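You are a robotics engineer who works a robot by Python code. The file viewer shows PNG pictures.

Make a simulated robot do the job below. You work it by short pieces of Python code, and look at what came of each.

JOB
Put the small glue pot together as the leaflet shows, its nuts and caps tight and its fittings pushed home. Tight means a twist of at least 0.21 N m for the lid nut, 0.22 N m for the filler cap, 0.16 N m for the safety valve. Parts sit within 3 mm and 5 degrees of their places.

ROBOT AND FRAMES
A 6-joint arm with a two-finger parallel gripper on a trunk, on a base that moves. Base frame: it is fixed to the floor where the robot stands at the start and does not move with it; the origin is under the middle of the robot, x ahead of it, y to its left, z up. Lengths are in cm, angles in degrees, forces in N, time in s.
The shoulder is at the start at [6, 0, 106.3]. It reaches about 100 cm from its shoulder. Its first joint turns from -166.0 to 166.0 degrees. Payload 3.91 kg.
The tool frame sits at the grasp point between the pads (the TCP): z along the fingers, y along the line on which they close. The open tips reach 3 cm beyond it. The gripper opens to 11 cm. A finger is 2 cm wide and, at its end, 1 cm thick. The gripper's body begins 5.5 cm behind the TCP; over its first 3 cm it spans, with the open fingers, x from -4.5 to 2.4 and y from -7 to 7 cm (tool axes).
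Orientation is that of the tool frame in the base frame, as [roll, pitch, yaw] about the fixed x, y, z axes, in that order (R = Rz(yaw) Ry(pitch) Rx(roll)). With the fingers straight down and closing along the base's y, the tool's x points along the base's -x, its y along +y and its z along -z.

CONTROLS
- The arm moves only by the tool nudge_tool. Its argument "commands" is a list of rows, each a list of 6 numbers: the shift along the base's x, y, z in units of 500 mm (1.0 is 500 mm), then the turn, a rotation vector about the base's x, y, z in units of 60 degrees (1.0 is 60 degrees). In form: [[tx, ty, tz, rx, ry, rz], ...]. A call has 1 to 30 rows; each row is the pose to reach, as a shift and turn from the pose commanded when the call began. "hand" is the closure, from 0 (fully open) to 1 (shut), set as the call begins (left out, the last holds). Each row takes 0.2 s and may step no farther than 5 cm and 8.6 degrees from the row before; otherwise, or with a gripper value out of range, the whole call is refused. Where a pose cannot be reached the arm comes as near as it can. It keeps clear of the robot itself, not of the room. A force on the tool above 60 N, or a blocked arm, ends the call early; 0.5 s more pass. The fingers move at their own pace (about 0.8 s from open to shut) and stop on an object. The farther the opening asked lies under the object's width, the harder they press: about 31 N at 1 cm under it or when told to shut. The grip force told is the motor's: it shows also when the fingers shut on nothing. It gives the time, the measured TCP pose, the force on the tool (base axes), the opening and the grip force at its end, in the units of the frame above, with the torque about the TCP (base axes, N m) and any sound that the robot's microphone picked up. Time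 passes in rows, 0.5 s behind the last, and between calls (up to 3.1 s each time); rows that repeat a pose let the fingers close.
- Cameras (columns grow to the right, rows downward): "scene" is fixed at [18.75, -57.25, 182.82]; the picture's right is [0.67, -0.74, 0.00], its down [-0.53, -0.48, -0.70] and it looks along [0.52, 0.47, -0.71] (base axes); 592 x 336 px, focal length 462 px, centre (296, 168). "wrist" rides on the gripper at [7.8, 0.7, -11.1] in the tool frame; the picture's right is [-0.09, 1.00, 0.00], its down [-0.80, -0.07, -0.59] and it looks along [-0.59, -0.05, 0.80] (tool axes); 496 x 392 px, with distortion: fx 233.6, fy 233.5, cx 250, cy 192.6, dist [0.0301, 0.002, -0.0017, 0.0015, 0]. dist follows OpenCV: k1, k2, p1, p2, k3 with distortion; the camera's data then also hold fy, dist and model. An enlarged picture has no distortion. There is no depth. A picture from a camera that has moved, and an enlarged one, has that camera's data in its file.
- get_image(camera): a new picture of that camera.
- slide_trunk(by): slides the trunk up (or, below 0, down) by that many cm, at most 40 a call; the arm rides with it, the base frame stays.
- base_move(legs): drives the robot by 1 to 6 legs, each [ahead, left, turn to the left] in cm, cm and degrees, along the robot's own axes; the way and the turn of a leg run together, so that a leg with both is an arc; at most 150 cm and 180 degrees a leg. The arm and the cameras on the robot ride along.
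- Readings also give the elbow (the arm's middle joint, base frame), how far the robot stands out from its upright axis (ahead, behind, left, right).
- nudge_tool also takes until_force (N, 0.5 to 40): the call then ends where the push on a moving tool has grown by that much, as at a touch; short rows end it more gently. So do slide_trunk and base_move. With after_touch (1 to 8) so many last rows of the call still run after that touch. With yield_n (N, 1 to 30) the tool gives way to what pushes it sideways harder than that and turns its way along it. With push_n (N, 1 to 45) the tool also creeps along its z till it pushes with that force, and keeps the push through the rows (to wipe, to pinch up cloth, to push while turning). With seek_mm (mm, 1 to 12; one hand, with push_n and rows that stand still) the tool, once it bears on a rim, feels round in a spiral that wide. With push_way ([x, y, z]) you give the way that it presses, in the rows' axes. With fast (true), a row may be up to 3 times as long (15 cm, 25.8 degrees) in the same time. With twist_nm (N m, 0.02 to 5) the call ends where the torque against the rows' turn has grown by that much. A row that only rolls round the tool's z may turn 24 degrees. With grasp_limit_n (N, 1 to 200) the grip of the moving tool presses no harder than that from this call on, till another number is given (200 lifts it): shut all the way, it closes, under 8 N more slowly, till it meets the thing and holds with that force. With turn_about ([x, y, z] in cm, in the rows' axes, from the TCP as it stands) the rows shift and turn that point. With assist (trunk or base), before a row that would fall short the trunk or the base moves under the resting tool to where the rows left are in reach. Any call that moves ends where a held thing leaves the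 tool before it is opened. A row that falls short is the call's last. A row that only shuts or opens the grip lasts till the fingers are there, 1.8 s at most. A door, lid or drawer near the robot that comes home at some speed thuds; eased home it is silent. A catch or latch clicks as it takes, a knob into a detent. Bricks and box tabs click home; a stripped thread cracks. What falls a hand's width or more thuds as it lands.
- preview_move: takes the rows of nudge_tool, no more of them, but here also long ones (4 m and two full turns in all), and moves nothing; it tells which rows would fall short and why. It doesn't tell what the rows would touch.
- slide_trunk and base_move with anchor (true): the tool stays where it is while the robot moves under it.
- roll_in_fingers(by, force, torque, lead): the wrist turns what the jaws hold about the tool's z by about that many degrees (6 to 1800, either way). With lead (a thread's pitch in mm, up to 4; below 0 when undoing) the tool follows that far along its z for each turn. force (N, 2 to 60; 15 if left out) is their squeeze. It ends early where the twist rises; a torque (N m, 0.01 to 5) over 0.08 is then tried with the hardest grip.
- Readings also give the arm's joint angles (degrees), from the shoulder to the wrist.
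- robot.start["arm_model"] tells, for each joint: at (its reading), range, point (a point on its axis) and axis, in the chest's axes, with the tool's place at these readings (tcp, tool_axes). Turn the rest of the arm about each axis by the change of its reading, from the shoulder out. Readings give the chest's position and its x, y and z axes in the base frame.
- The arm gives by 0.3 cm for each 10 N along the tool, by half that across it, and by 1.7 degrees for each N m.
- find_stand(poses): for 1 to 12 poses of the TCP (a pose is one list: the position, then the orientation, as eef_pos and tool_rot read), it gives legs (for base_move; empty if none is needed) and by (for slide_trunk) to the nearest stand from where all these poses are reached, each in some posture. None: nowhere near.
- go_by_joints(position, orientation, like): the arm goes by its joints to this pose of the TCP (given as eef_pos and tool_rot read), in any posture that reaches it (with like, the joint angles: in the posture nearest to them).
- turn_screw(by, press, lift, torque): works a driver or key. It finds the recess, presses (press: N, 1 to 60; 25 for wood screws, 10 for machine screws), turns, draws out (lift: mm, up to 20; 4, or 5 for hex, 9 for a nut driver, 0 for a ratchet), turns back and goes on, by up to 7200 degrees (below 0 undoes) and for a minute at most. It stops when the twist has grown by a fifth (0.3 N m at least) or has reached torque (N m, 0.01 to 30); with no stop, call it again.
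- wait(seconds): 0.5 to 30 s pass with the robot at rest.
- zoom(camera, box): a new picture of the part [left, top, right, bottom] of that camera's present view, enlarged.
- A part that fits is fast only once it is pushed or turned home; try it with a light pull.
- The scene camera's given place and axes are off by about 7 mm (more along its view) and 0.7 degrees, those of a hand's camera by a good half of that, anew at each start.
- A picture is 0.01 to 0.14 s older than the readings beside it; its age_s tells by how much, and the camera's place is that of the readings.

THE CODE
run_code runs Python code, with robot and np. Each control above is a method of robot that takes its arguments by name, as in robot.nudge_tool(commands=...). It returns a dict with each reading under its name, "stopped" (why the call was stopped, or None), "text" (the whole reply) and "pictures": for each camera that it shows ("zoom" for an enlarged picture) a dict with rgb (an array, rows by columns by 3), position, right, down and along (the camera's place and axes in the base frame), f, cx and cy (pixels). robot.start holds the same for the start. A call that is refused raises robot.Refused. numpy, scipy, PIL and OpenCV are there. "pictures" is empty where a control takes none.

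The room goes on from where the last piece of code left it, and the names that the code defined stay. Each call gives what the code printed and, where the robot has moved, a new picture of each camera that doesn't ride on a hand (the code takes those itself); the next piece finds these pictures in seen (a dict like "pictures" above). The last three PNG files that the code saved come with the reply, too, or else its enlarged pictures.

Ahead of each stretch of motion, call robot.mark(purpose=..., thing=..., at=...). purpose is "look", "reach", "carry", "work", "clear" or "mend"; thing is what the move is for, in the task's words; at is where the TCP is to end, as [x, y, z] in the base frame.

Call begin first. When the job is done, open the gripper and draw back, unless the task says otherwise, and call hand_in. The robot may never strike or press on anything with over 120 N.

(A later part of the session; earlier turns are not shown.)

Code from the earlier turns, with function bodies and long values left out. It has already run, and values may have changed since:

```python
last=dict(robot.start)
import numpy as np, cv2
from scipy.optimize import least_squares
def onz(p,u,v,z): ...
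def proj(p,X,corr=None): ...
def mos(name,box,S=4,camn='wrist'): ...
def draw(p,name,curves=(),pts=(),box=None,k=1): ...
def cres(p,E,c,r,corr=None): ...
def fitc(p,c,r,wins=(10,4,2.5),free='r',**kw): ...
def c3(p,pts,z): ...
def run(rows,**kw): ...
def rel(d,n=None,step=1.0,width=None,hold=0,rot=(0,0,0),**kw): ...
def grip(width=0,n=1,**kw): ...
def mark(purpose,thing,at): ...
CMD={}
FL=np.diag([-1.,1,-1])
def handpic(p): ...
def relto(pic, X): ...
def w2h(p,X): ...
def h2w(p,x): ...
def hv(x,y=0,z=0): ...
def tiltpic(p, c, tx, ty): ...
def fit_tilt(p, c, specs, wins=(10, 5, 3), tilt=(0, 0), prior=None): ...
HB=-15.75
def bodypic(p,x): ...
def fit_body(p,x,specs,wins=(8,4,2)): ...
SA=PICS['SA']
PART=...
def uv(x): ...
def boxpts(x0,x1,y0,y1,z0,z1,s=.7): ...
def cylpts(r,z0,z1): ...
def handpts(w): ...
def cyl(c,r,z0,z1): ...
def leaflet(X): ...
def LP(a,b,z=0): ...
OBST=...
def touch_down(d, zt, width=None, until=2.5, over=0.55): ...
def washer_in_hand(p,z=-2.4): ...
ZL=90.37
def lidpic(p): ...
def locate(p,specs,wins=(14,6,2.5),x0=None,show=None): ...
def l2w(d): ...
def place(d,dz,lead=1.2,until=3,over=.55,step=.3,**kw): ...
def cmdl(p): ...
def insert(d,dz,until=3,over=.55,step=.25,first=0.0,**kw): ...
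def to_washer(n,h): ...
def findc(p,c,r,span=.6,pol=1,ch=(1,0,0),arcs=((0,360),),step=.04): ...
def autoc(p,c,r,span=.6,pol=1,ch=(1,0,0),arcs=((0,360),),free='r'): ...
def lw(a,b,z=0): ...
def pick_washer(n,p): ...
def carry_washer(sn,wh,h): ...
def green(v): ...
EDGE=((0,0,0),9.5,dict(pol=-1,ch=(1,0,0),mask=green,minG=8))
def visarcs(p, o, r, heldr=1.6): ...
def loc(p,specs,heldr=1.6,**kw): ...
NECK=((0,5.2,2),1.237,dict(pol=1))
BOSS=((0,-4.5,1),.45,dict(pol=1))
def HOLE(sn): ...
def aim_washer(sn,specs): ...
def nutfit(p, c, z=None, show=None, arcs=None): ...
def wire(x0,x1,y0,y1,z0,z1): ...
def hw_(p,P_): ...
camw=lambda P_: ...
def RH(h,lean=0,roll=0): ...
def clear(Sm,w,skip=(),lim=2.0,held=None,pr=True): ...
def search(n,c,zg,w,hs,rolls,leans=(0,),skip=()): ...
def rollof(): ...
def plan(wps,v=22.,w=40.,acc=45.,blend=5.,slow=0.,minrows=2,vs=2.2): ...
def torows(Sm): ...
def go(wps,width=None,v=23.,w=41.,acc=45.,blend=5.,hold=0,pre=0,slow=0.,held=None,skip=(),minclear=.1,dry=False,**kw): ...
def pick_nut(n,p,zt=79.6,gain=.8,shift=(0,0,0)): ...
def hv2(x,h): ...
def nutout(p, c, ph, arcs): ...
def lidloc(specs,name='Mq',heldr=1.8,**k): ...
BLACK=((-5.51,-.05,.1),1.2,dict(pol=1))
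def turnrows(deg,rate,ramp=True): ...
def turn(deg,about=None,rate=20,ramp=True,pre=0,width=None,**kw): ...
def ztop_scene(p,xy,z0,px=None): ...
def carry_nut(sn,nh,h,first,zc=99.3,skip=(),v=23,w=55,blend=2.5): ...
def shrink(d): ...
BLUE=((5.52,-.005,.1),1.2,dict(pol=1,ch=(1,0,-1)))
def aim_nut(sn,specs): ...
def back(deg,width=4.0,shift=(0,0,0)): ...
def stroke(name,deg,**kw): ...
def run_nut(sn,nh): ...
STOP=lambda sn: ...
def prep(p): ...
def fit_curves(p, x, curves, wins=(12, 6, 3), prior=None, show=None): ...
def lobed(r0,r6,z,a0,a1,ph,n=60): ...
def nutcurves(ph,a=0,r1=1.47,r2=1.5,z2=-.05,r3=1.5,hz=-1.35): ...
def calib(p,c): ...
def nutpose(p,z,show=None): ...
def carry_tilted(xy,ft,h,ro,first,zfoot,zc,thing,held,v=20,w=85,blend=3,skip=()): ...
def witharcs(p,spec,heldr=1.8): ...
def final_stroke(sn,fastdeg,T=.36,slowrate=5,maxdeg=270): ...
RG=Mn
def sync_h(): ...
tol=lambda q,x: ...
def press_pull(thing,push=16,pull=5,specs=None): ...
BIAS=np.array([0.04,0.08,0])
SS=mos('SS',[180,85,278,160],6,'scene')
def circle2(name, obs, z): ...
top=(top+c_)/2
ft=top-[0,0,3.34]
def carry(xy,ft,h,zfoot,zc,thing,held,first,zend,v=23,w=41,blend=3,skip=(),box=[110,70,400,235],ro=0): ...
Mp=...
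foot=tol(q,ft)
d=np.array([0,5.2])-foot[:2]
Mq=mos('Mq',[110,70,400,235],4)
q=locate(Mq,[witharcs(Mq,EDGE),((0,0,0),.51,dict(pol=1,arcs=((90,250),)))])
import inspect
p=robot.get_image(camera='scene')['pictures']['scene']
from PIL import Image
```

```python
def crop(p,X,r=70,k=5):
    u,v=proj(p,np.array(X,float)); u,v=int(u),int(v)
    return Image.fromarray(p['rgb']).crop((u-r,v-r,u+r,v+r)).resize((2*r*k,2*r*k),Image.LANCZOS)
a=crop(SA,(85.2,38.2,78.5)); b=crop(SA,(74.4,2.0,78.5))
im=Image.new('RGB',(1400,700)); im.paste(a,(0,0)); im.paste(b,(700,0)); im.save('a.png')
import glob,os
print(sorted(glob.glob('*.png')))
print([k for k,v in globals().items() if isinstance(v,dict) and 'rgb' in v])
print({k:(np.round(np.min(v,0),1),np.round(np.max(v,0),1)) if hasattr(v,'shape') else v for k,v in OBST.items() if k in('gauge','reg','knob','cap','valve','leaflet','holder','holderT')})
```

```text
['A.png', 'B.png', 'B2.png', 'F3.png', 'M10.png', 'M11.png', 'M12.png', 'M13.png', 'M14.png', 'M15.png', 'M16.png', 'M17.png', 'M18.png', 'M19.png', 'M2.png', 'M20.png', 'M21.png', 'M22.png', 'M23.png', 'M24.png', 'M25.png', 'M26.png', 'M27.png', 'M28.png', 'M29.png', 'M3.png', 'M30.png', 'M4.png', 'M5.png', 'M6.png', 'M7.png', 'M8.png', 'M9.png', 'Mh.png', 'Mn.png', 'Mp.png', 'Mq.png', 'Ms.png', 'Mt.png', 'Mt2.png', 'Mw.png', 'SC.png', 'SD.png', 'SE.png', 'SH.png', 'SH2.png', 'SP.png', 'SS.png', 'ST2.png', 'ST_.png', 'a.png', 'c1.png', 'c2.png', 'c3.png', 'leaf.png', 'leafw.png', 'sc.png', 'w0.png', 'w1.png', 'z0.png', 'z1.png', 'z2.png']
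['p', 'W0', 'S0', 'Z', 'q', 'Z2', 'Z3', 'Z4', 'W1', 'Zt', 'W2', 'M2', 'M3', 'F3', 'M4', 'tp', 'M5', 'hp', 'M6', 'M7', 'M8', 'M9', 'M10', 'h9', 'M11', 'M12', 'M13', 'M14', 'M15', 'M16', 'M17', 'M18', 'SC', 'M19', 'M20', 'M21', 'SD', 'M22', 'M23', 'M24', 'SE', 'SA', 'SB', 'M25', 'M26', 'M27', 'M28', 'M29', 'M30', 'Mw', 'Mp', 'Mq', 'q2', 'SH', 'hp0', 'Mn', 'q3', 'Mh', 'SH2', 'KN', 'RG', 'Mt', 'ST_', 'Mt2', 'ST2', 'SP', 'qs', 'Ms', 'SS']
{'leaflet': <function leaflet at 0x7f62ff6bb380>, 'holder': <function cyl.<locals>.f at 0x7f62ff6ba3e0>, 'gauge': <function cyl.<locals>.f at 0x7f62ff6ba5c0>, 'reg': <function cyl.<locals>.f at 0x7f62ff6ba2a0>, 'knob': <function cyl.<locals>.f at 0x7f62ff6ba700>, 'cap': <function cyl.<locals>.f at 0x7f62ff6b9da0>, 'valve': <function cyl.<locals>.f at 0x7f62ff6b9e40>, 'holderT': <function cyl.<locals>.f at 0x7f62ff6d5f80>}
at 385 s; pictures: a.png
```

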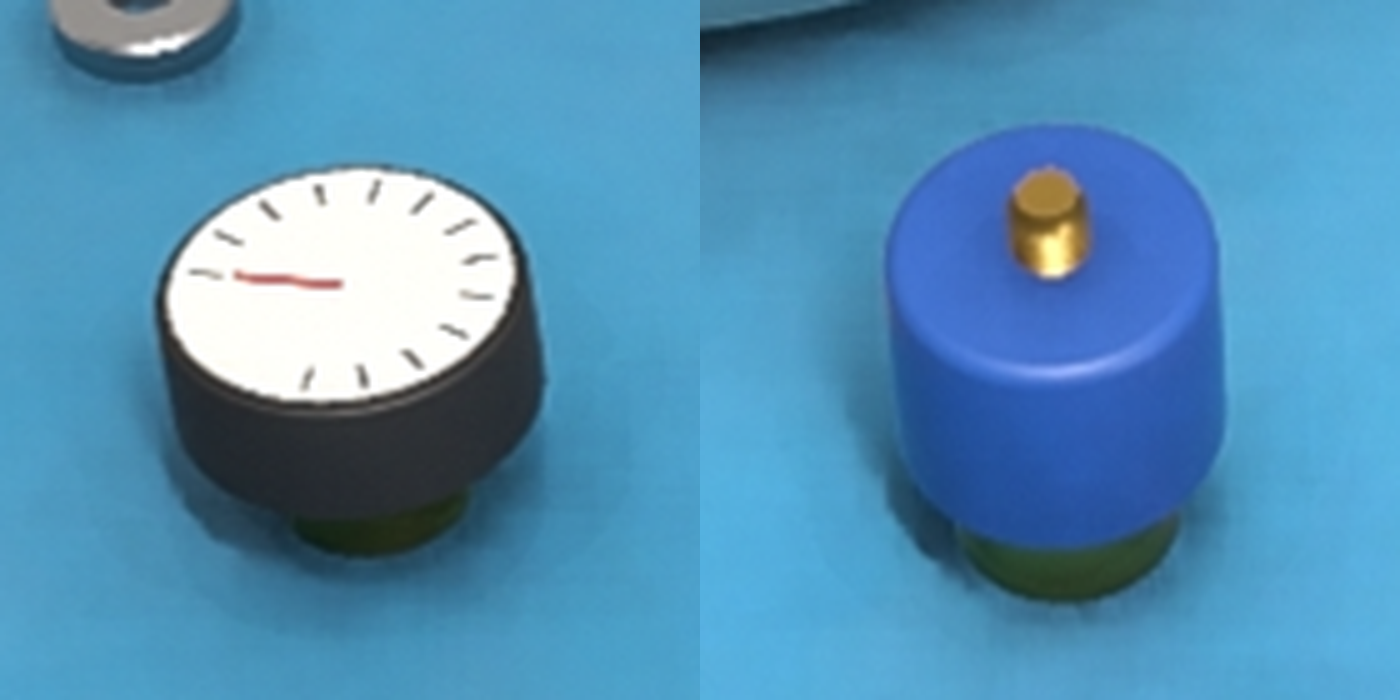

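```python
T=76.05
def P(pts,u0,v0,k=5): return [((u+.5)/k-.5+u0,(v+.5)/k-.5+v0) for u,v in pts]
gf=P([(300,528),(335,550),(375,556),(420,548),(455,528),(468,502)],239,236)
gt=P([(165,300),(250,188),(360,168),(480,210),(515,265),(440,370),(330,402),(200,365)],239,236)
c,r_=c3(SA,[gf[0],gf[2],gf[5]],T); c,r_,E,e=fitc(SA,c,r_,wins=(3,2),pol=0,arcs=((150,300),)); print('gauge foot',c,r_,len(E),e)
for z in (79,79.5,80,80.5):
    c,r_=c3(SA,[gt[0],gt[2],gt[5]],z); c,r_,E,e=fitc(SA,c,r_,wins=(3,2),pol=-1,ch=(1,1,1)); print(z,c.round(2),round(r_,3),len(E),round(e,2))
rf=P([(265,560),(300,588),(360,601),(430,585),(472,545)],573,689)
c,r_=c3(SA,[rf[0],rf[2],rf[4]],T); c,r_,E,e=fitc(SA,c,r_,wins=(3,2),pol=0,arcs=((150,300),)); print('reg foot',c,r_,len(E),e)
rt=P([(188,260),(355,125),(518,250)],573,689)
for z in (79.5,80,80.5,81):
    c,r_=c3(SA,rt,z); c,r_,E,e=fitc(SA,c,r_,wins=(3,2),pol=0,arcs=((-30,120),)); print(z,c.round(2),round(r_,3),len(E),round(e,2),'stub',onz(SA,*P([(348,195)],573,689)[0],z+1).round(2))
print(np.round(RG['tcp'],2),RG['rgb'].shape)
Image.fromarray(RG['rgb']).save('a.png')
```

```text
gauge foot [86.36672214 39.93580577 76.05      ] 2.094693375482066 47 0.15976781963234074
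79 [85.81 39.22 79.  ] 1.897 28 0.95
79.5 [85.49 38.75 79.5 ] 1.888 28 0.95
80 [85.16 38.29 80.  ] 1.878 28 0.95
80.5 [84.84 37.82 80.5 ] 1.869 28 0.95
reg foot [75.18272919  2.78808235 76.05      ] 1.5948702126386731 50 0.1262039953024949
Traceback (most recent call last):
  File "code129", line 12, in <module>
    c,r_=c3(SA,rt,z); c,r_,E,e=fitc(SA,c,r_,wins=(3,2),pol=0,arcs=((-30,120),)); print(z,c.round(2),round(r_,3),len(E),round(e,2),'stub',onz(SA,*P([(348,195)],573,689)[0],z+1).round(2))
                               ~~~~^^^^^^^^^^^^^^^^^^^^^^^^^^^^^^^^^^^^^^^^^^^^
ValueError: operands could not be broadcast together with shapes (1,0) (2,)
at 385 s; pictures: none, as the robot has not moved
```

View /tmp/leafw.png

```text
The path /tmp/leafw.png does not exist. Please provide a valid path.
```

```python
print(os.getcwd())
def cfit(p,pts,z):
    X=np.array([onz(p,u,v,z)[:2] for u,v in pts]); A=np.c_[2*X,np.ones(len(X))]; s=np.linalg.lstsq(A,(X**2).sum(1),rcond=None)[0]; return np.r_[s[:2],z].round(2),round(float(np.sqrt(s[2]+s[:2]@s[:2])),2)
print('gfoot',cfit(SA,gf,T),'rfoot',cfit(SA,rf,T))
go_=P([(158,300),(245,183),(360,165),(485,207),(524,265),(445,377),(330,410),(195,372)],239,236)
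for z in (79.5,80,80.5): print(z,cfit(SA,gt,z),cfit(SA,go_,z))
gb=P([(180,440),(240,497),(320,520),(400,515),(480,478),(543,395)],239,236)
for z in (77.5,78,78.5): print('gb',z,cfit(SA,gb,z))
rt=P([(188,260),(250,152),(355,125),(470,162),(518,250),(360,385)],573,689)
for z in (79.5,80,80.5,81): print(z,cfit(SA,rt,z),'stub',onz(SA,*P([(348,195)],573,689)[0],z+.8).round(2))
rb=P([(203,460),(260,522),(360,549),(460,520),(522,440)],573,689)
for z in (77,77.5,78): print('rb',z,cfit(SA,rb,z))
Image.fromarray(RG['rgb']).save('a.png'); print(RG['tcp'])
Image.open('leafw.png').save('b.png')
```

```text
/workdir/runs/start0
gfoot (array([85.7 , 38.87, 76.05]), 1.01) rfoot (array([74.71,  2.34, 76.05]), 1.15)
79.5 (array([85.51, 38.75, 79.5 ]), 1.94) (array([85.5 , 38.72, 79.5 ]), 2.04)
80 (array([85.19, 38.28, 80.  ]), 1.93) (array([85.17, 38.26, 80.  ]), 2.03)
80.5 (array([84.86, 37.81, 80.5 ]), 1.92) (array([84.84, 37.79, 80.5 ]), 2.02)
gb 77.5 (array([85.73, 39.  , 77.5 ]), 2.06)
gb 78 (array([85.41, 38.54, 78.  ]), 2.05)
gb 78.5 (array([85.09, 38.08, 78.5 ]), 2.04)
79.5 (array([74.99,  2.59, 79.5 ]), 1.59) stub [75.04  2.64 80.3 ]
80 (array([74.71,  2.3 , 80.  ]), 1.58) stub [74.76  2.34 80.8 ]
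80.5 (array([74.44,  2.  , 80.5 ]), 1.57) stub [74.48  2.04 81.3 ]
81 (array([74.16,  1.71, 81.  ]), 1.56) stub [74.21  1.75 81.8 ]
rb 77 (array([74.97,  2.58, 77.  ]), 1.59)
rb 77.5 (array([74.7 ,  2.29, 77.5 ]), 1.58)
rb 78 (array([74.43,  2.01, 78.  ]), 1.58)
[72.4921391  -4.74166137 86.06875478]
at 385 s; pictures: a.png, b.png
```

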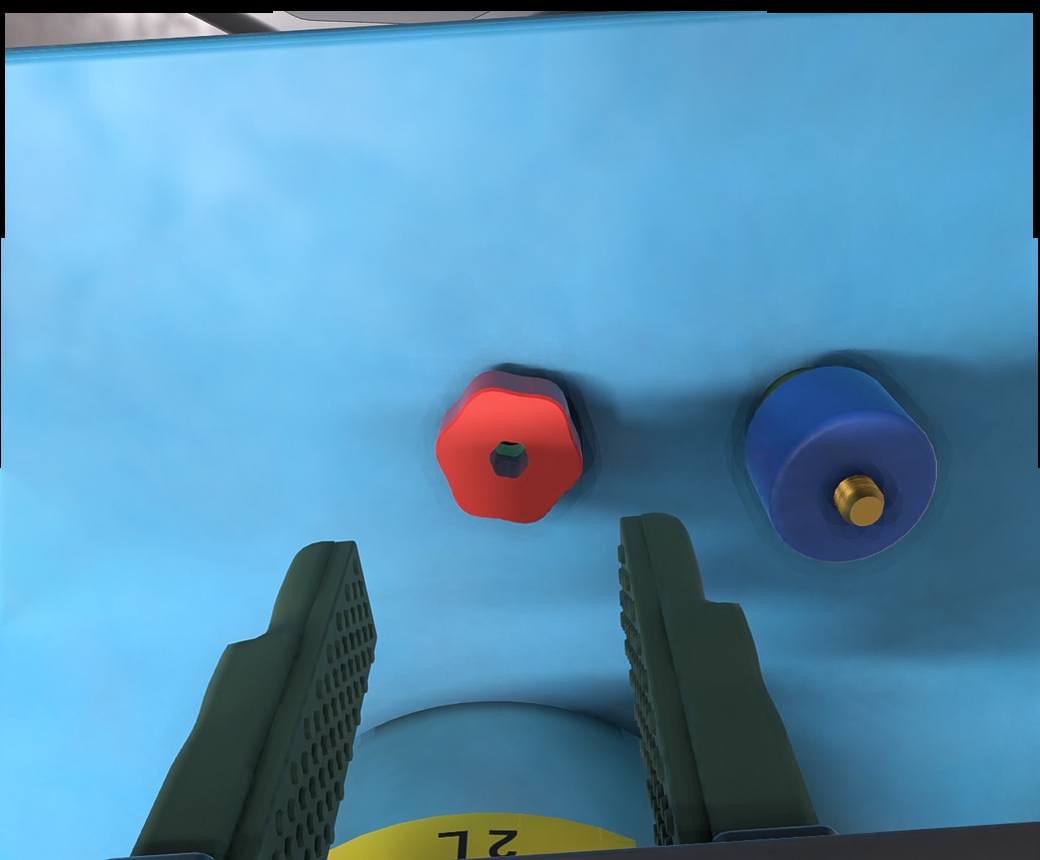

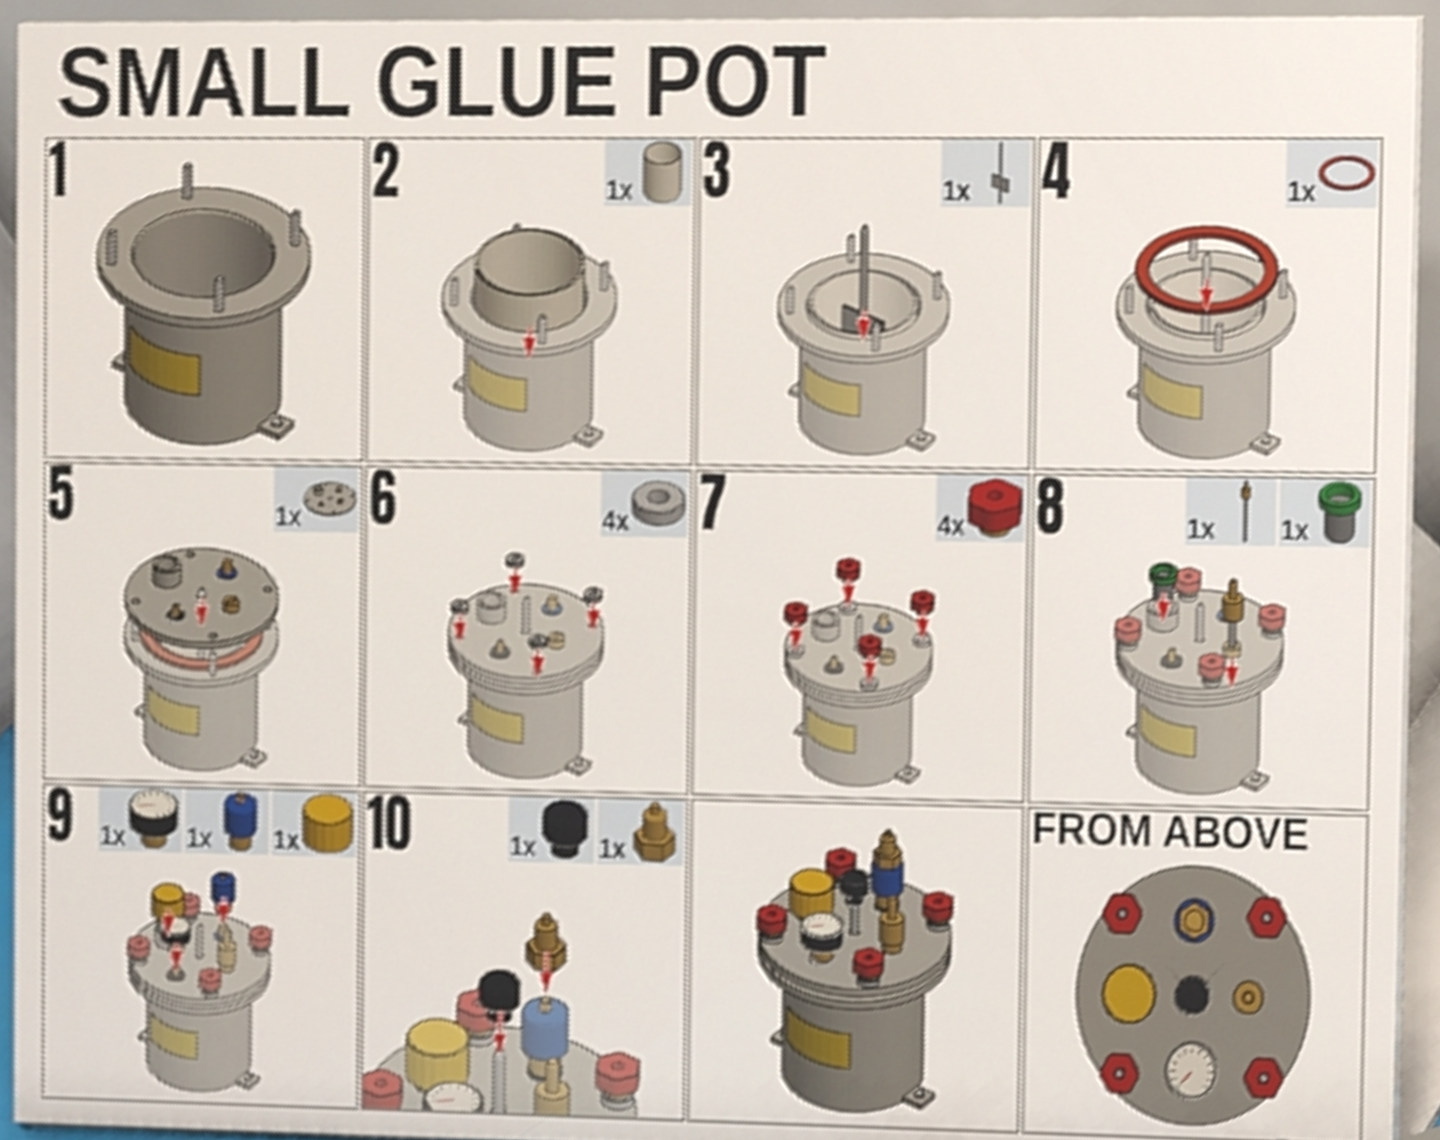

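```python
G=np.array([85.7,38.95]); OBST['gauge']=cyl(G,2.05,T,79.3); OBST['reg']=cyl(np.array([74.71,2.31]),1.6,T,80.8)
mark('reach','gauge',[G[0],G[1],80.7])
p0=CMD['p'].copy()
go([(p0[0],p0[1],99.5,HB),(G[0],G[1]-6,92,HB),(G[0],G[1],84.2,HB)],width=5.2,pre=2,blend=4,slow=1.0,skip=('neck',))
OBST['strainer']=cyl(lw(0,5.2,0)[:2],1.7,ZL,93.15)
Mg=mos('Mg',[170,95,325,215],6)
```

```text
clear {('fing', 'rod'): (0.6, [88.0, -4.7, 95.5])}
t 390.0 cmd [85.7  38.95 84.2 ] cam [85.65 38.99 84.41] read [85.62, 38.86, 84.42] h,lean,roll [-15.59   0.01   0.04] | F [-0.1, -0.9, -0.1] M [0.01, 0.01, 0.02] w 5.18 g 0.0 j7 65.9
at 390 s; pictures: scene, Mg.png
```

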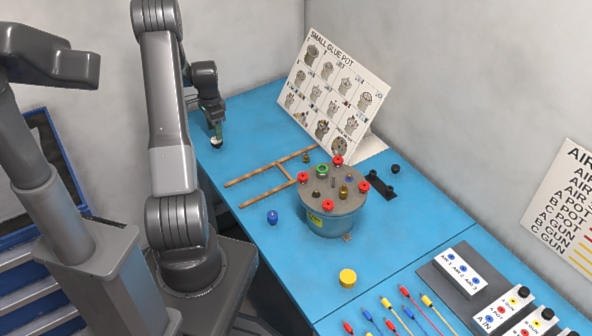

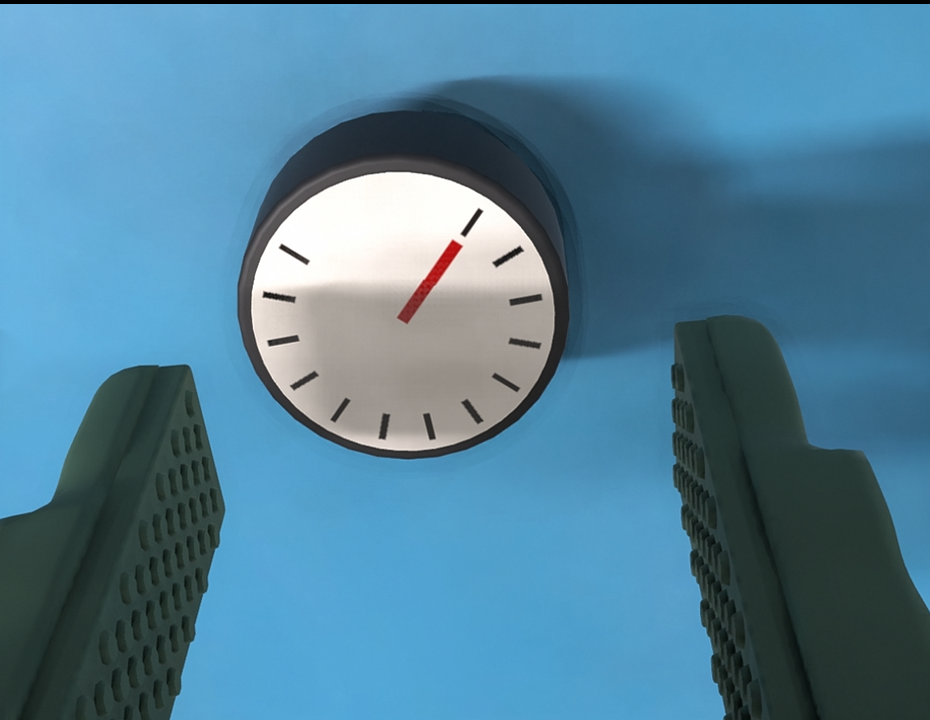

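```python
cg,rg=circle2('dial',[(SA,[gt[0],gt[2],gt[5]],dict(pol=-1,ch=(1,1,1))),(Mg,[(252,312),(400,172),(555,315)],dict(pol=-1,ch=(1,1,1)))],79.3)
for pol in (1,-1):
    c,r_=c3(Mg,[(252,312),(400,172),(555,315)],79.3); c,r_,E,e=fitc(Mg,c,r_,wins=(4,2),pol=pol,ch=(1,1,1)); print(pol,c.round(3),r_,len(E),e)
    c,r_=c3(SA,[gt[0],gt[2],gt[5]],79.3); c,r_,E,e=fitc(SA,c,r_,wins=(3,2),pol=pol,ch=(1,1,1)); print(pol,c.round(3),r_,len(E),e)
a=onz(Mg,403,321,79.3); b=onz(Mg,481,210,79.3); print(a,np.degrees(np.arctan2(*(b-a)[[1,0]]))-HB)
print(relto(Mg,a))
```

```text
dial [85.2   38.621 79.507  1.863] 2.02
1 [85.238 38.595 79.3  ] 1.882104908414604 66 0.33390362678523655
1 [85.469 38.667 79.3  ] 1.9300500833539296 56 0.30934591396810507
-1 [85.28  38.575 79.3  ] 1.8882395889631964 120 0.12870279002766008
-1 [85.617 38.941 79.3  ] 1.8911691284220786 28 0.9546591146527988
[85.29369101 38.57229319 79.3       ] 140.56945115843942
[85.34544165 38.53480916 79.08978679]
at 390 s; pictures: none, as the robot has not moved
```

```python
cg=np.array([85.26,38.58,79.35]); print('outer',cfit(Mg,[(237,305),(410,458),(569,315),(270,400),(540,400)],79.25))
for z in (77.3,77.6,77.9): print(z,cfit(Mg,[(275,185),(330,130),(410,110),(490,127),(545,190)],z))
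t=relto(Mg,cg); OBST.pop('gauge')
mark('reach','gauge',[t[0],t[1],80.55])
go([(t[0],t[1],82.8,HB),(t[0],t[1],80.55,HB)],blend=.8,v=10,slow=.5)
grip(0)
Mh=mos('Mh',[175,115,320,235],6)
```

```text
outer (array([85.27, 38.57, 79.25]), 2.08)
77.3 (array([85.35, 38.58, 77.3 ]), 2.05)
77.6 (array([85.24, 38.65, 77.6 ]), 2.02)
77.9 (array([85.12, 38.71, 77.9 ]), 1.98)
clear {}
t 391.0 cmd [85.31 38.54 80.55] cam [85.18 38.52 80.81] read [85.0, 38.52, 80.6] h,lean,roll [-15.62  -0.08   0.12] | F [0.0, 0.1, 0.3] M [-0.03, 0.01, 0.0] w 5.18 g 0.1 j7 66.0
t 392.4 cmd [85.31 38.54 80.55] cam [85.1  38.4  80.58] read [85.01, 38.48, 80.64] h,lean,roll [-15.69   0.1    0.27] | F [-0.1, -0.1, -0.6] M [0.02, -0.04, -0.02] w 4.03 g 30.5 j7 66.3
   > mean force: [0.03, -0.22, -0.07]
at 392 s; pictures: scene, Mh.png
```

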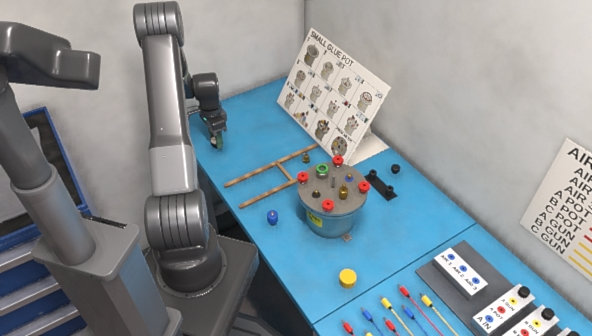

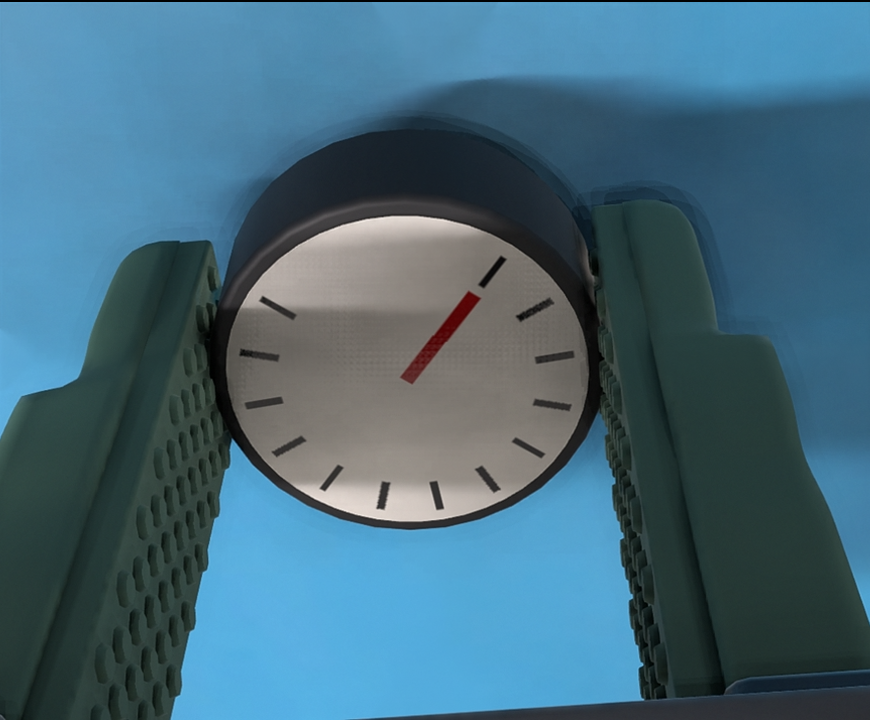

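```python
c,r_=c3(Mh,[(226,372),(400,215),(590,375)],79.3); c,r_,E,e=fitc(Mh,c,r_,wins=(4,2),pol=-1,ch=(1,1,1)); print(c.round(3),r_,len(E),e)
s=least_squares(lambda x:cres(Mh,E,x,1.89),c); cz=s.x; print(cz.round(3), 'hand',w2h(Mh,cz).round(3), 'foot',w2h(Mh,[cz[0],cz[1],T]).round(3))
a=onz(Mh,406,380,cz[2]); b=onz(Mh,503,258,cz[2]); print(a,np.degrees(np.arctan2(*(b-a)[[1,0]]))-HB)
print(Mh['tcp'],FL,BIAS)
print(EDGE,NECK,BOSS,BLUE,BLACK)
```

```text
[85.09  38.422 79.3  ] 1.8730451291918433 120 0.21887925745047326
[85.156 38.393 79.189] hand [ 0.052 -0.    -1.391] foot [ 0.047 -0.015 -4.53 ]
[85.15022216 38.38081008 79.18937381] 140.05694492609422
[85.10163456 38.40109198 80.57983083] [[-1.  0.  0.]
 [ 0.  1.  0.]
 [ 0.  0. -1.]] [0.04 0.08 0.  ]
((0, 0, 0), 9.5, {'pol': -1, 'ch': (1, 0, 0), 'mask': <function green at 0x7f62ff6f65c0>, 'minG': 8}) ((0, 5.2, 2), 1.237, {'pol': 1}) ((0, -4.5, 1), 0.45, {'pol': 1}) ((5.52, -0.005, 0.1), 1.2, {'pol': 1, 'ch': (1, 0, -1)}) ((-5.51, -0.05, 0.1), 1.2, {'pol': 1})
at 392 s; pictures: none, as the robot has not moved
```

```python
def hcyl(r,z0,z1,c=(0,0)):
    a=np.radians(np.arange(0,360,20)); return np.array([[c[0]+r*np.cos(t),c[1]+r*np.sin(t),z] for t in a for z in np.linspace(z0,z1,4)]+[[c[0],c[1],z0]])
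ft=np.array([.02,-.01,-4.53]); held=np.r_[hcyl(2.1,-3.05,-1.3),hcyl(1.0,-4.53,-3.05)]
p0=CMD['p'].copy(); hG=HB-5.0
Mp=carry(lw(-5.51,0,0),ft,hG,ZL+1.9,100.0,'gauge',held,[(p0[0],p0[1],87,HB),(82.5,8,100.0,hG)],ZL+4.6,blend=[3,6,2.5],skip=('gstub',))
```

```text
clear {('fing', 'nS2'): (1.4, [81.2, -8.3, 96.8]), ('fing', 'nS3'): (1.48, [81.2, -8.3, 96.8])}
t 396.9 cmd [81.15 -8.27 96.8 ] cam [81.06 -8.25 96.91] read [81.02, -8.28, 97.01] h,lean,roll [-20.96   0.02   0.12] | F [0.1, 0.3, -0.3] M [-0.01, -0.01, -0.03] w 4.03 g 30.6 j7 17.4
at 397 s; pictures: scene, Mp.png
```

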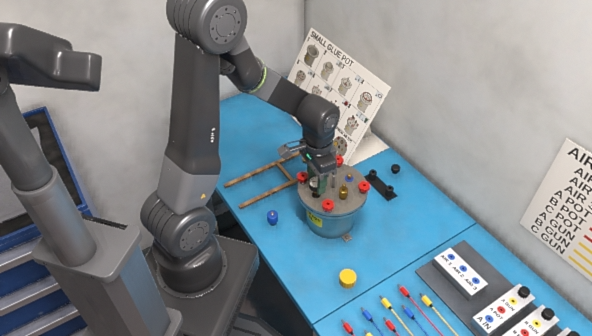

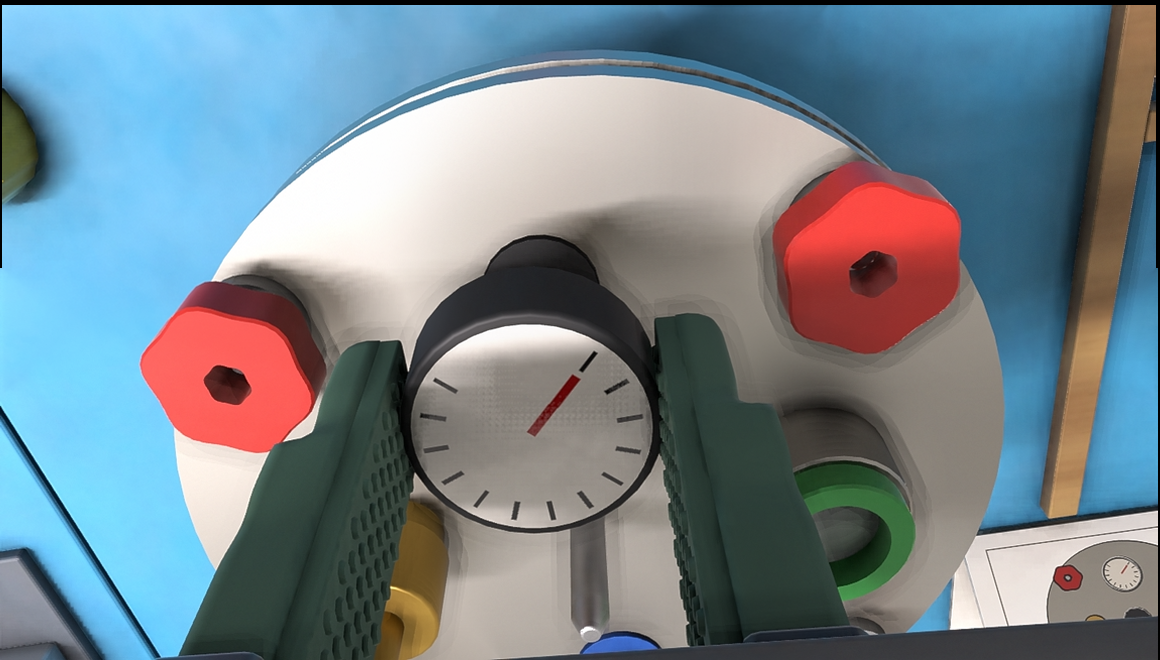

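```python
q=locate(Mp,[witharcs(Mp,EDGE)],show='a')
Mq=mos('Mq',[205,110,288,170],6)
qq=lidpic(Mq); qq['position']=qq['position']+(q['position']-lidpic(Mp)['position'])
c,r_,E,e=fitc(qq,np.array([-5.51,0,0.]),1.2,wins=(8,3),pol=1,arcs=((110,250),),free='r'); print('disc',c.round(3),r_,len(E),e)
c,r_,E,e=fitc(qq,np.array([-5.51,0,0.]),1.2,wins=(8,3),pol=1,arcs=((110,250),),free=''); print('disc',c.round(3),r_,len(E),e)
hpp=handpic(Mp); c,r_=c3(hpp,[(411,430),(530,324),(653,430)],-1.33); c,r_,E,e=fitc(hpp,c,r_,wins=(4,2),pol=-1,ch=(1,1,1)); print('dial in hand',c.round(3),r_,len(E),e)
print('foot',tol(q,ft).round(3),'cmd',cmdl(Mp).round(3), q['Rt'].apply([0,0,1]))
```

```text
locate [0.049 0.049 0.133] [(81, 0.22)]
disc [-5.508  0.005  0.   ] 1.1893606620142516 43 0.2296028504449217
disc [-5.496  0.004  0.   ] 1.2 43 0.29388780294482436
dial in hand [ 0.02   0.006 -1.33 ] 1.881113452181143 120 0.19795508366220002
foot [-5.572 -0.044  2.145] cmd [-5.546 -0.076  6.43 ] [ 0.00054126  0.00197231 -0.99999791]
at 397 s; pictures: a.png, Mq.png
```

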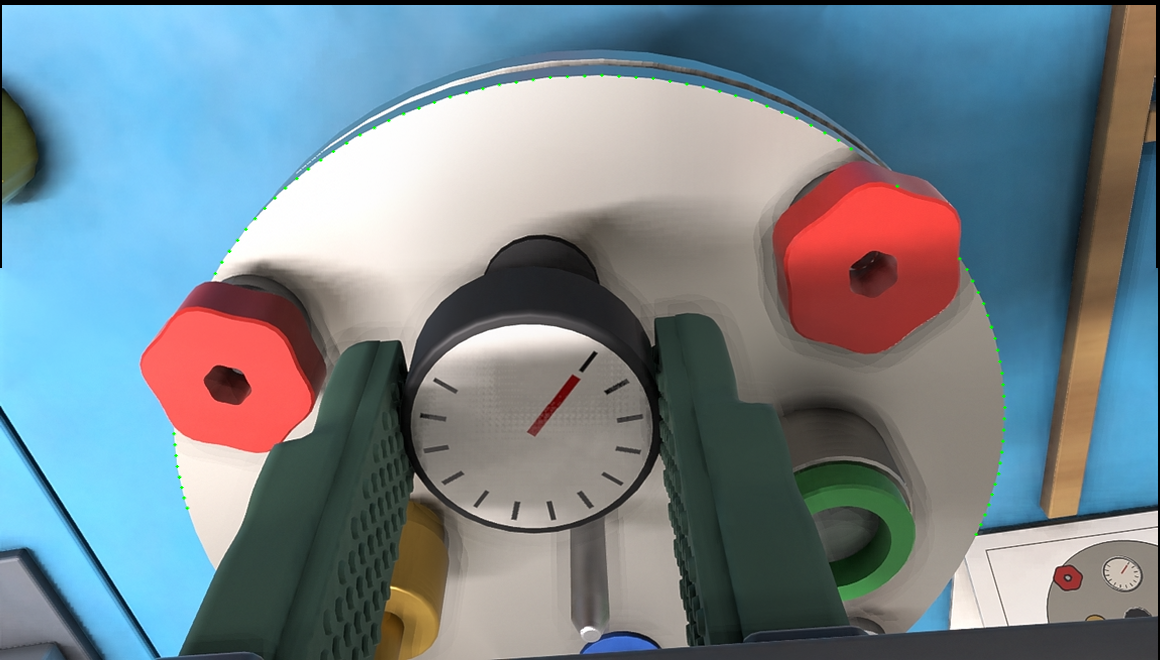

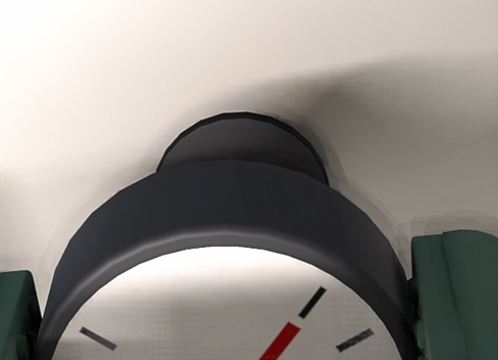

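```python
d=shrink(l2w(np.array([.07,.045]))); print(d)
mark('carry','gauge',CMD['p']+[d[0],d[1],-1.95])
insert(d,1.95,until=9)
print(last['text'][-400:] if 'text' in last else '')
Mp=mos('Mp',[110,70,400,235],4); q=locate(Mp,[witharcs(Mp,EDGE)]); print('foot',tol(q,ft).round(3))
```

```text
[0.03581401 0.01093934]
t 399.9 cmd [81.19 -8.26 95.22] cam [81.09 -8.28 95.27] read [81.08, -8.33, 95.12] h,lean,roll [-20.99  -0.21   0.31] | F [-2.3, 0.7, 1.8] M [0.01, 0.0, 0.03] w 4.03 g 31.0 j7 17.0
   > heard: snap
   > stopped in row 12: the force on the tool changed by as much as was asked; the commanded pose now lies on the row's line, as far along as the tool got
went down 1.58 of 1.95
left (down, up): [-47.8, 6.2]
robot x, y, heading: [39.86, -2.16, 25.0]
stands out: [43.6, 28.0, 28.0, 28.4]
chest position: [40.09, -2.09, 106.24]
chest axes: [[0.9076, 0.4199, -0.0004], [-0.4199, 0.9076, 0.0004], [0.0005, -0.0002, 1.0]]
heard: snap
stopped in row 12: the force on the tool changed by as much as was asked; the commanded pose now lies on the row's line, as far along as the tool got
locate [0.004 0.118 0.013] [(77, 0.18)]
foot [-5.598  0.029  0.382]
at 400 s; pictures: scene, Mp.png
```

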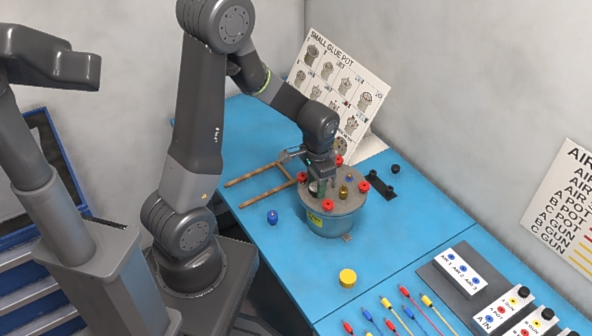

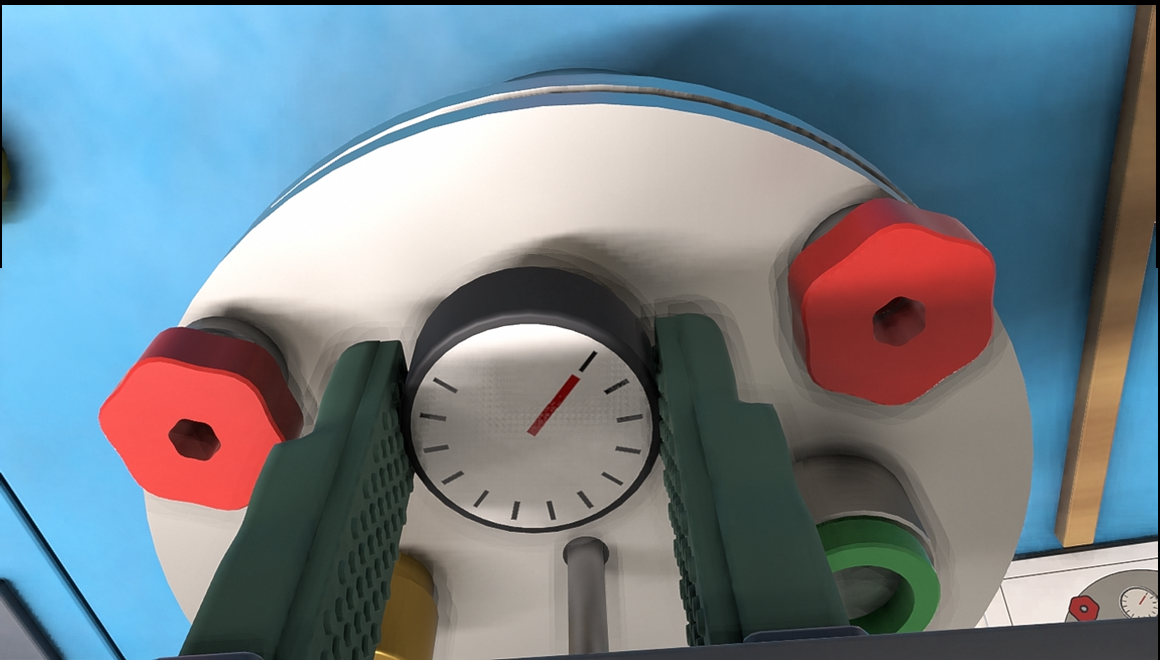

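```python
press_pull('gauge',push=16,pull=5)
Mp=mos('Mp',[110,70,400,235],4); q=locate(Mp,[witharcs(Mp,EDGE)])
hpp=handpic(Mp); c,r_=c3(hpp,[(411,430),(530,324),(653,430)],-1.33); c,r_,E,e=fitc(hpp,c,r_,wins=(4,2),pol=-1,ch=(1,1,1)); print('dial in hand',c.round(3),r_,len(E),e)
print('foot',tol(q,ft).round(3))
```

```text
t 401.5 cmd [81.19 -8.26 94.92] cam [81.09 -8.27 95.27] read [81.08, -8.33, 95.12] h,lean,roll [-21.02  -0.25   0.39] | F [-3.3, 1.9, 1.6] M [0.06, 0.02, -0.02] w 4.03 g 31.1 j7 16.9
   > stopped in row 6: the force on the tool changed by as much as was asked; the commanded pose now lies on the row's line, as far along as the tool got
t 402.6 cmd [81.19 -8.26 95.22] cam [81.09 -8.29 95.27] read [81.08, -8.34, 95.12] h,lean,roll [-21.05  -0.27   0.44] | F [-0.7, 3.2, -1.6] M [0.1, 0.05, 0.02] w 4.03 g 30.7 j7 16.7
   > stopped in row 3: the force on the tool changed by as much as was asked; the commanded pose now lies on the row's line, as far along as the tool got
sank -0.0 rose -0.0
locate [0.    0.116 0.014] [(77, 0.17)]
dial in hand [ 0.013  0.008 -1.33 ] 1.8822107828508974 120 0.22087182808485356
foot [-5.6    0.03   0.382]
at 403 s; pictures: scene, Mp.png
```

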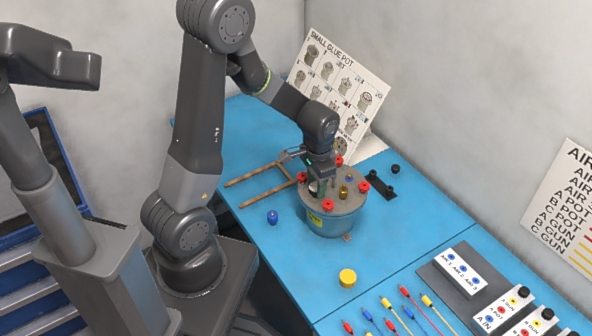

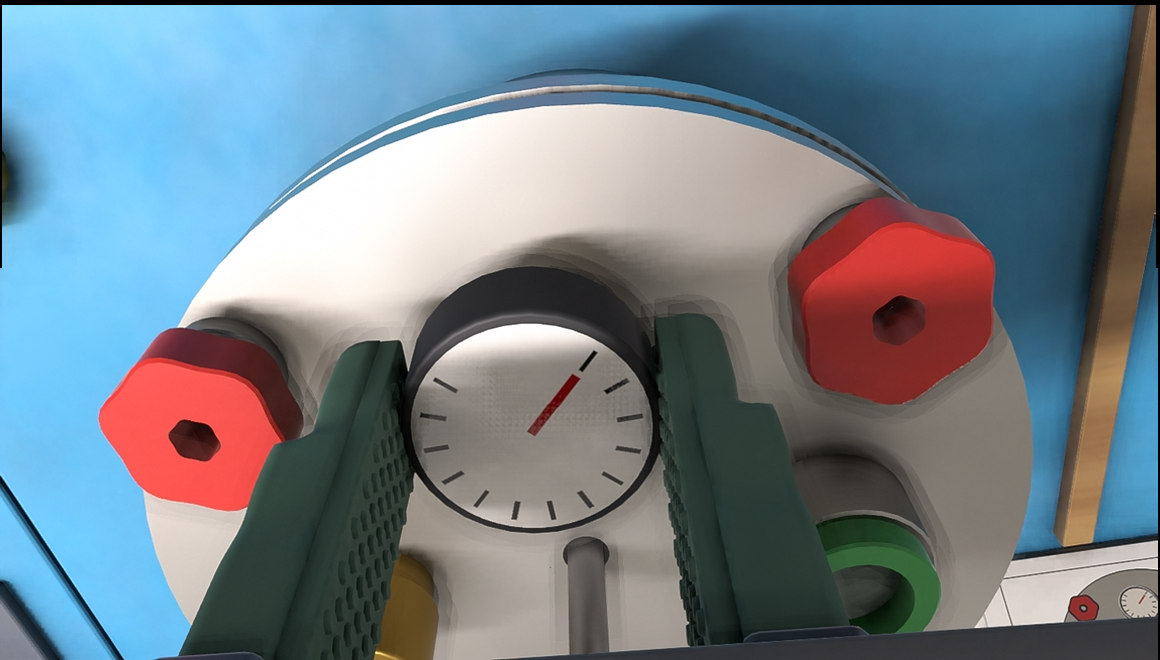

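```python
RGc=np.array([74.71,2.31]); OBST['gaugeM']=cyl(lw(-5.51,0,0)[:2],2.1,ZL,ZL+3.65)
p0=CMD['p'].copy()
for h in (HB,HB+15,HB+30,HB+45,HB-15):
    print(h); clear([np.r_[RGc,z,h,0,0] for z in np.arange(80.8,100,1.)],4.9,skip=('reg',),lim=4)
```

```text
-15.75
clear {('body', 'lid'): (2.61, [74.7, 2.3, 80.8]), ('body', 'S3'): (3.9, [74.7, 2.3, 80.8]), ('body', 'wS3'): (3.2, [74.7, 2.3, 80.8]), ('body', 'nS3'): (2.7, [74.7, 2.3, 81.8]), ('wrist', 'lid'): (3.46, [74.7, 2.3, 80.8]), ('wrist', 'nS3'): (3.15, [74.7, 2.3, 80.8])}
-0.75
clear {('body', 'lid'): (1.92, [74.7, 2.3, 80.8]), ('body', 'wS3'): (3.32, [74.7, 2.3, 80.8]), ('body', 'nS3'): (2.82, [74.7, 2.3, 81.8]), ('wrist', 'lid'): (3.46, [74.7, 2.3, 80.8]), ('wrist', 'nS3'): (3.16, [74.7, 2.3, 80.8]), ('fing', 'lid'): (3.84, [74.7, 2.3, 90.8])}
14.25
clear {('body', 'pot'): (3.82, [74.7, 2.3, 82.8]), ('body', 'lid'): (1.32, [74.7, 2.3, 84.8]), ('body', 'S3'): (3.63, [74.7, 2.3, 80.8]), ('body', 'wS3'): (2.93, [74.7, 2.3, 80.8]), ('body', 'nS3'): (2.43, [74.7, 2.3, 80.8]), ('wrist', 'lid'): (3.47, [74.7, 2.3, 80.8]), ('wrist', 'nS3'): (3.14, [74.7, 2.3, 80.8]), ('fing', 'lid'): (3.23, [74.7, 2.3, 90.8])}
29.25
clear {('body', 'pot'): (3.84, [74.7, 2.3, 82.8]), ('body', 'lid'): (1.34, [74.7, 2.3, 84.8]), ('body', 'S3'): (2.68, [74.7, 2.3, 80.8]), ('body', 'wS3'): (1.98, [74.7, 2.3, 80.8]), ('body', 'nS3'): (1.48, [74.7, 2.3, 81.8]), ('wrist', 'lid'): (3.46, [74.7, 2.3, 80.8]), ('wrist', 'nS3'): (3.16, [74.7, 2.3, 80.8]), ('fing', 'lid'): (2.97, [74.7, 2.3, 82.8]), ('fing', 'wS3'): (3.92, [74.7, 2.3, 84.8]), ('fing', 'nS3'): (3.42, [74.7, 2.3, 85.8])}
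-30.75
clear {('body', 'lid'): (2.56, [74.7, 2.3, 80.8]), ('body', 'wS3'): (3.48, [74.7, 2.3, 80.8]), ('body', 'nS3'): (2.98, [74.7, 2.3, 81.8]), ('wrist', 'lid'): (3.47, [74.7, 2.3, 80.8]), ('wrist', 'nS3'): (3.14, [74.7, 2.3, 80.8])}
at 403 s; pictures: none, as the robot has not moved
```

```python
mark('reach','regulator',[RGc[0],RGc[1],80.9])
go([(p0[0],p0[1],99.0,hG),(RGc[0]-.3,RGc[1]+.2,99.0,HB),(RGc[0],RGc[1],85.0,HB)],width=5.0,pre=2,blend=[2,4.5],slow=1.0,skip=('gaugeM','gstub'))
Mg=mos('Mg',[175,100,320,215],6)
```

```text
clear {('fing', 'nS2'): (0.69, [81.2, -8.3, 95.5]), ('fing', 'nS3'): (0.74, [81.2, -8.3, 95.8])}
t 406.1 cmd [74.71  2.31 85.  ] cam [74.64  2.22 84.97] read [74.59, 2.2, 84.93] h,lean,roll [-15.86  -0.29   0.13] | F [-0.4, 0.5, -0.2] M [0.02, 0.02, 0.01] w 5.02 g 0.0 j7 31.0
at 406 s; pictures: scene, Mg.png
```

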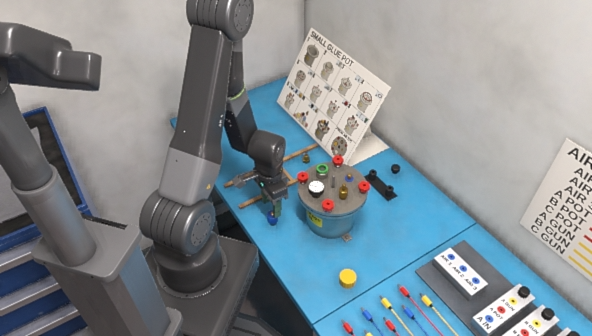

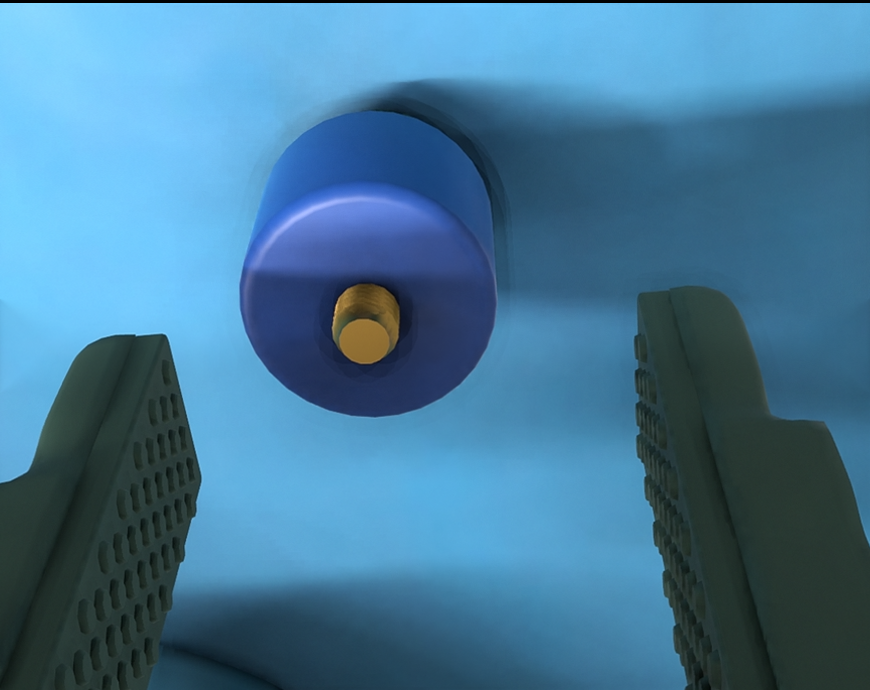

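```python
sa=P([(348,195)],573,689)[0]
for z in (80.6,80.8,81.0): print(z,onz(Mg,364.5,341,z).round(3),onz(RG,866,511,z).round(3),onz(SA,*sa,z).round(3))
c,r_=c3(Mg,[(340,341),(364,319),(389,341)],80.8); c,r_,E,e=fitc(Mg,c,r_,wins=(3,2),pol=-1,ch=(1,0,0)); print('stub',c.round(3),r_,len(E),e)
for z in (79.7,79.9,80.1):
    c,r_=c3(Mg,[(241,300),(370,416),(496,305)],z); c,r_,E,e=fitc(Mg,c,r_,wins=(3,2),pol=1,ch=(0,1,0),arcs=((-110,80),)); print('top',c.round(3),r_,len(E),e)
for z in (77.3,77.5,77.7): print(z,cfit(Mg,[(275,160),(320,124),(380,111),(440,130),(480,172)],z))
```

```text
80.6 [74.522  1.63  80.6  ] [74.665  1.974 80.6  ] [74.873  2.459 80.6  ]
80.8 [74.429  1.681 80.8  ] [74.548  1.928 80.8  ] [74.762  2.341 80.8  ]
81.0 [74.337  1.732 81.   ] [74.431  1.882 81.   ] [74.651  2.222 81.   ]
stub [74.43   1.673 80.8  ] 0.30206979514941895 120 0.17233310034695906
top [74.495  1.634 79.7  ] 1.619320877592794 63 0.22471570868434954
top [74.408  1.682 79.9  ] 1.5993215754643442 63 0.22471571280315178
top [74.321  1.731 80.1  ] 1.579322271819368 63 0.2247157085975697
77.3 (array([74.5 ,  1.64, 77.3 ]), 1.68)
77.5 (array([74.43,  1.68, 77.5 ]), 1.66)
77.7 (array([74.35,  1.72, 77.7 ]), 1.64)
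at 406 s; pictures: none, as the robot has not moved
```

```python
cr=np.array([74.33,1.73,81.0]); t=relto(Mg,cr); OBST.pop('reg')
mark('reach','regulator',[t[0],t[1],81.0])
go([(t[0],t[1],83.6,HB),(t[0],t[1],81.0,HB)],blend=.8,v=10,slow=.5)
Mg2=mos('Mg2',[175,115,320,245],6)
for z in (80.6,80.8,81.0,81.3):
    c,r_,E=autoc(Mg2,np.r_[onz(Mg,364.5,341,z)],.3,span=.4,pol=-1)
    print(onz(Mg,364.5,341,z).round(3))
```

```text
clear {}
t 407.2 cmd [74.4   1.82 81.  ] cam [74.3   1.83 80.96] read [74.12, 1.75, 80.82] h,lean,roll [-15.98  -0.27   0.14] | F [0.2, 0.3, -0.7] M [0.03, 0.01, -0.01] w 5.02 g 0.1 j7 28.2
circle [74.632  1.724 80.6  ] 0.311 114 0.18
[74.522  1.63  80.6  ]
circle [74.499  1.785 80.8  ] 0.305 114 0.18
[74.429  1.681 80.8  ]
circle [74.366  1.846 81.   ] 0.3 114 0.18
[74.337  1.732 81.   ]
circle [74.166  1.937 81.3  ] 0.292 114 0.18
[74.198  1.809 81.3  ]
at 407 s; pictures: scene, Mg2.png
```

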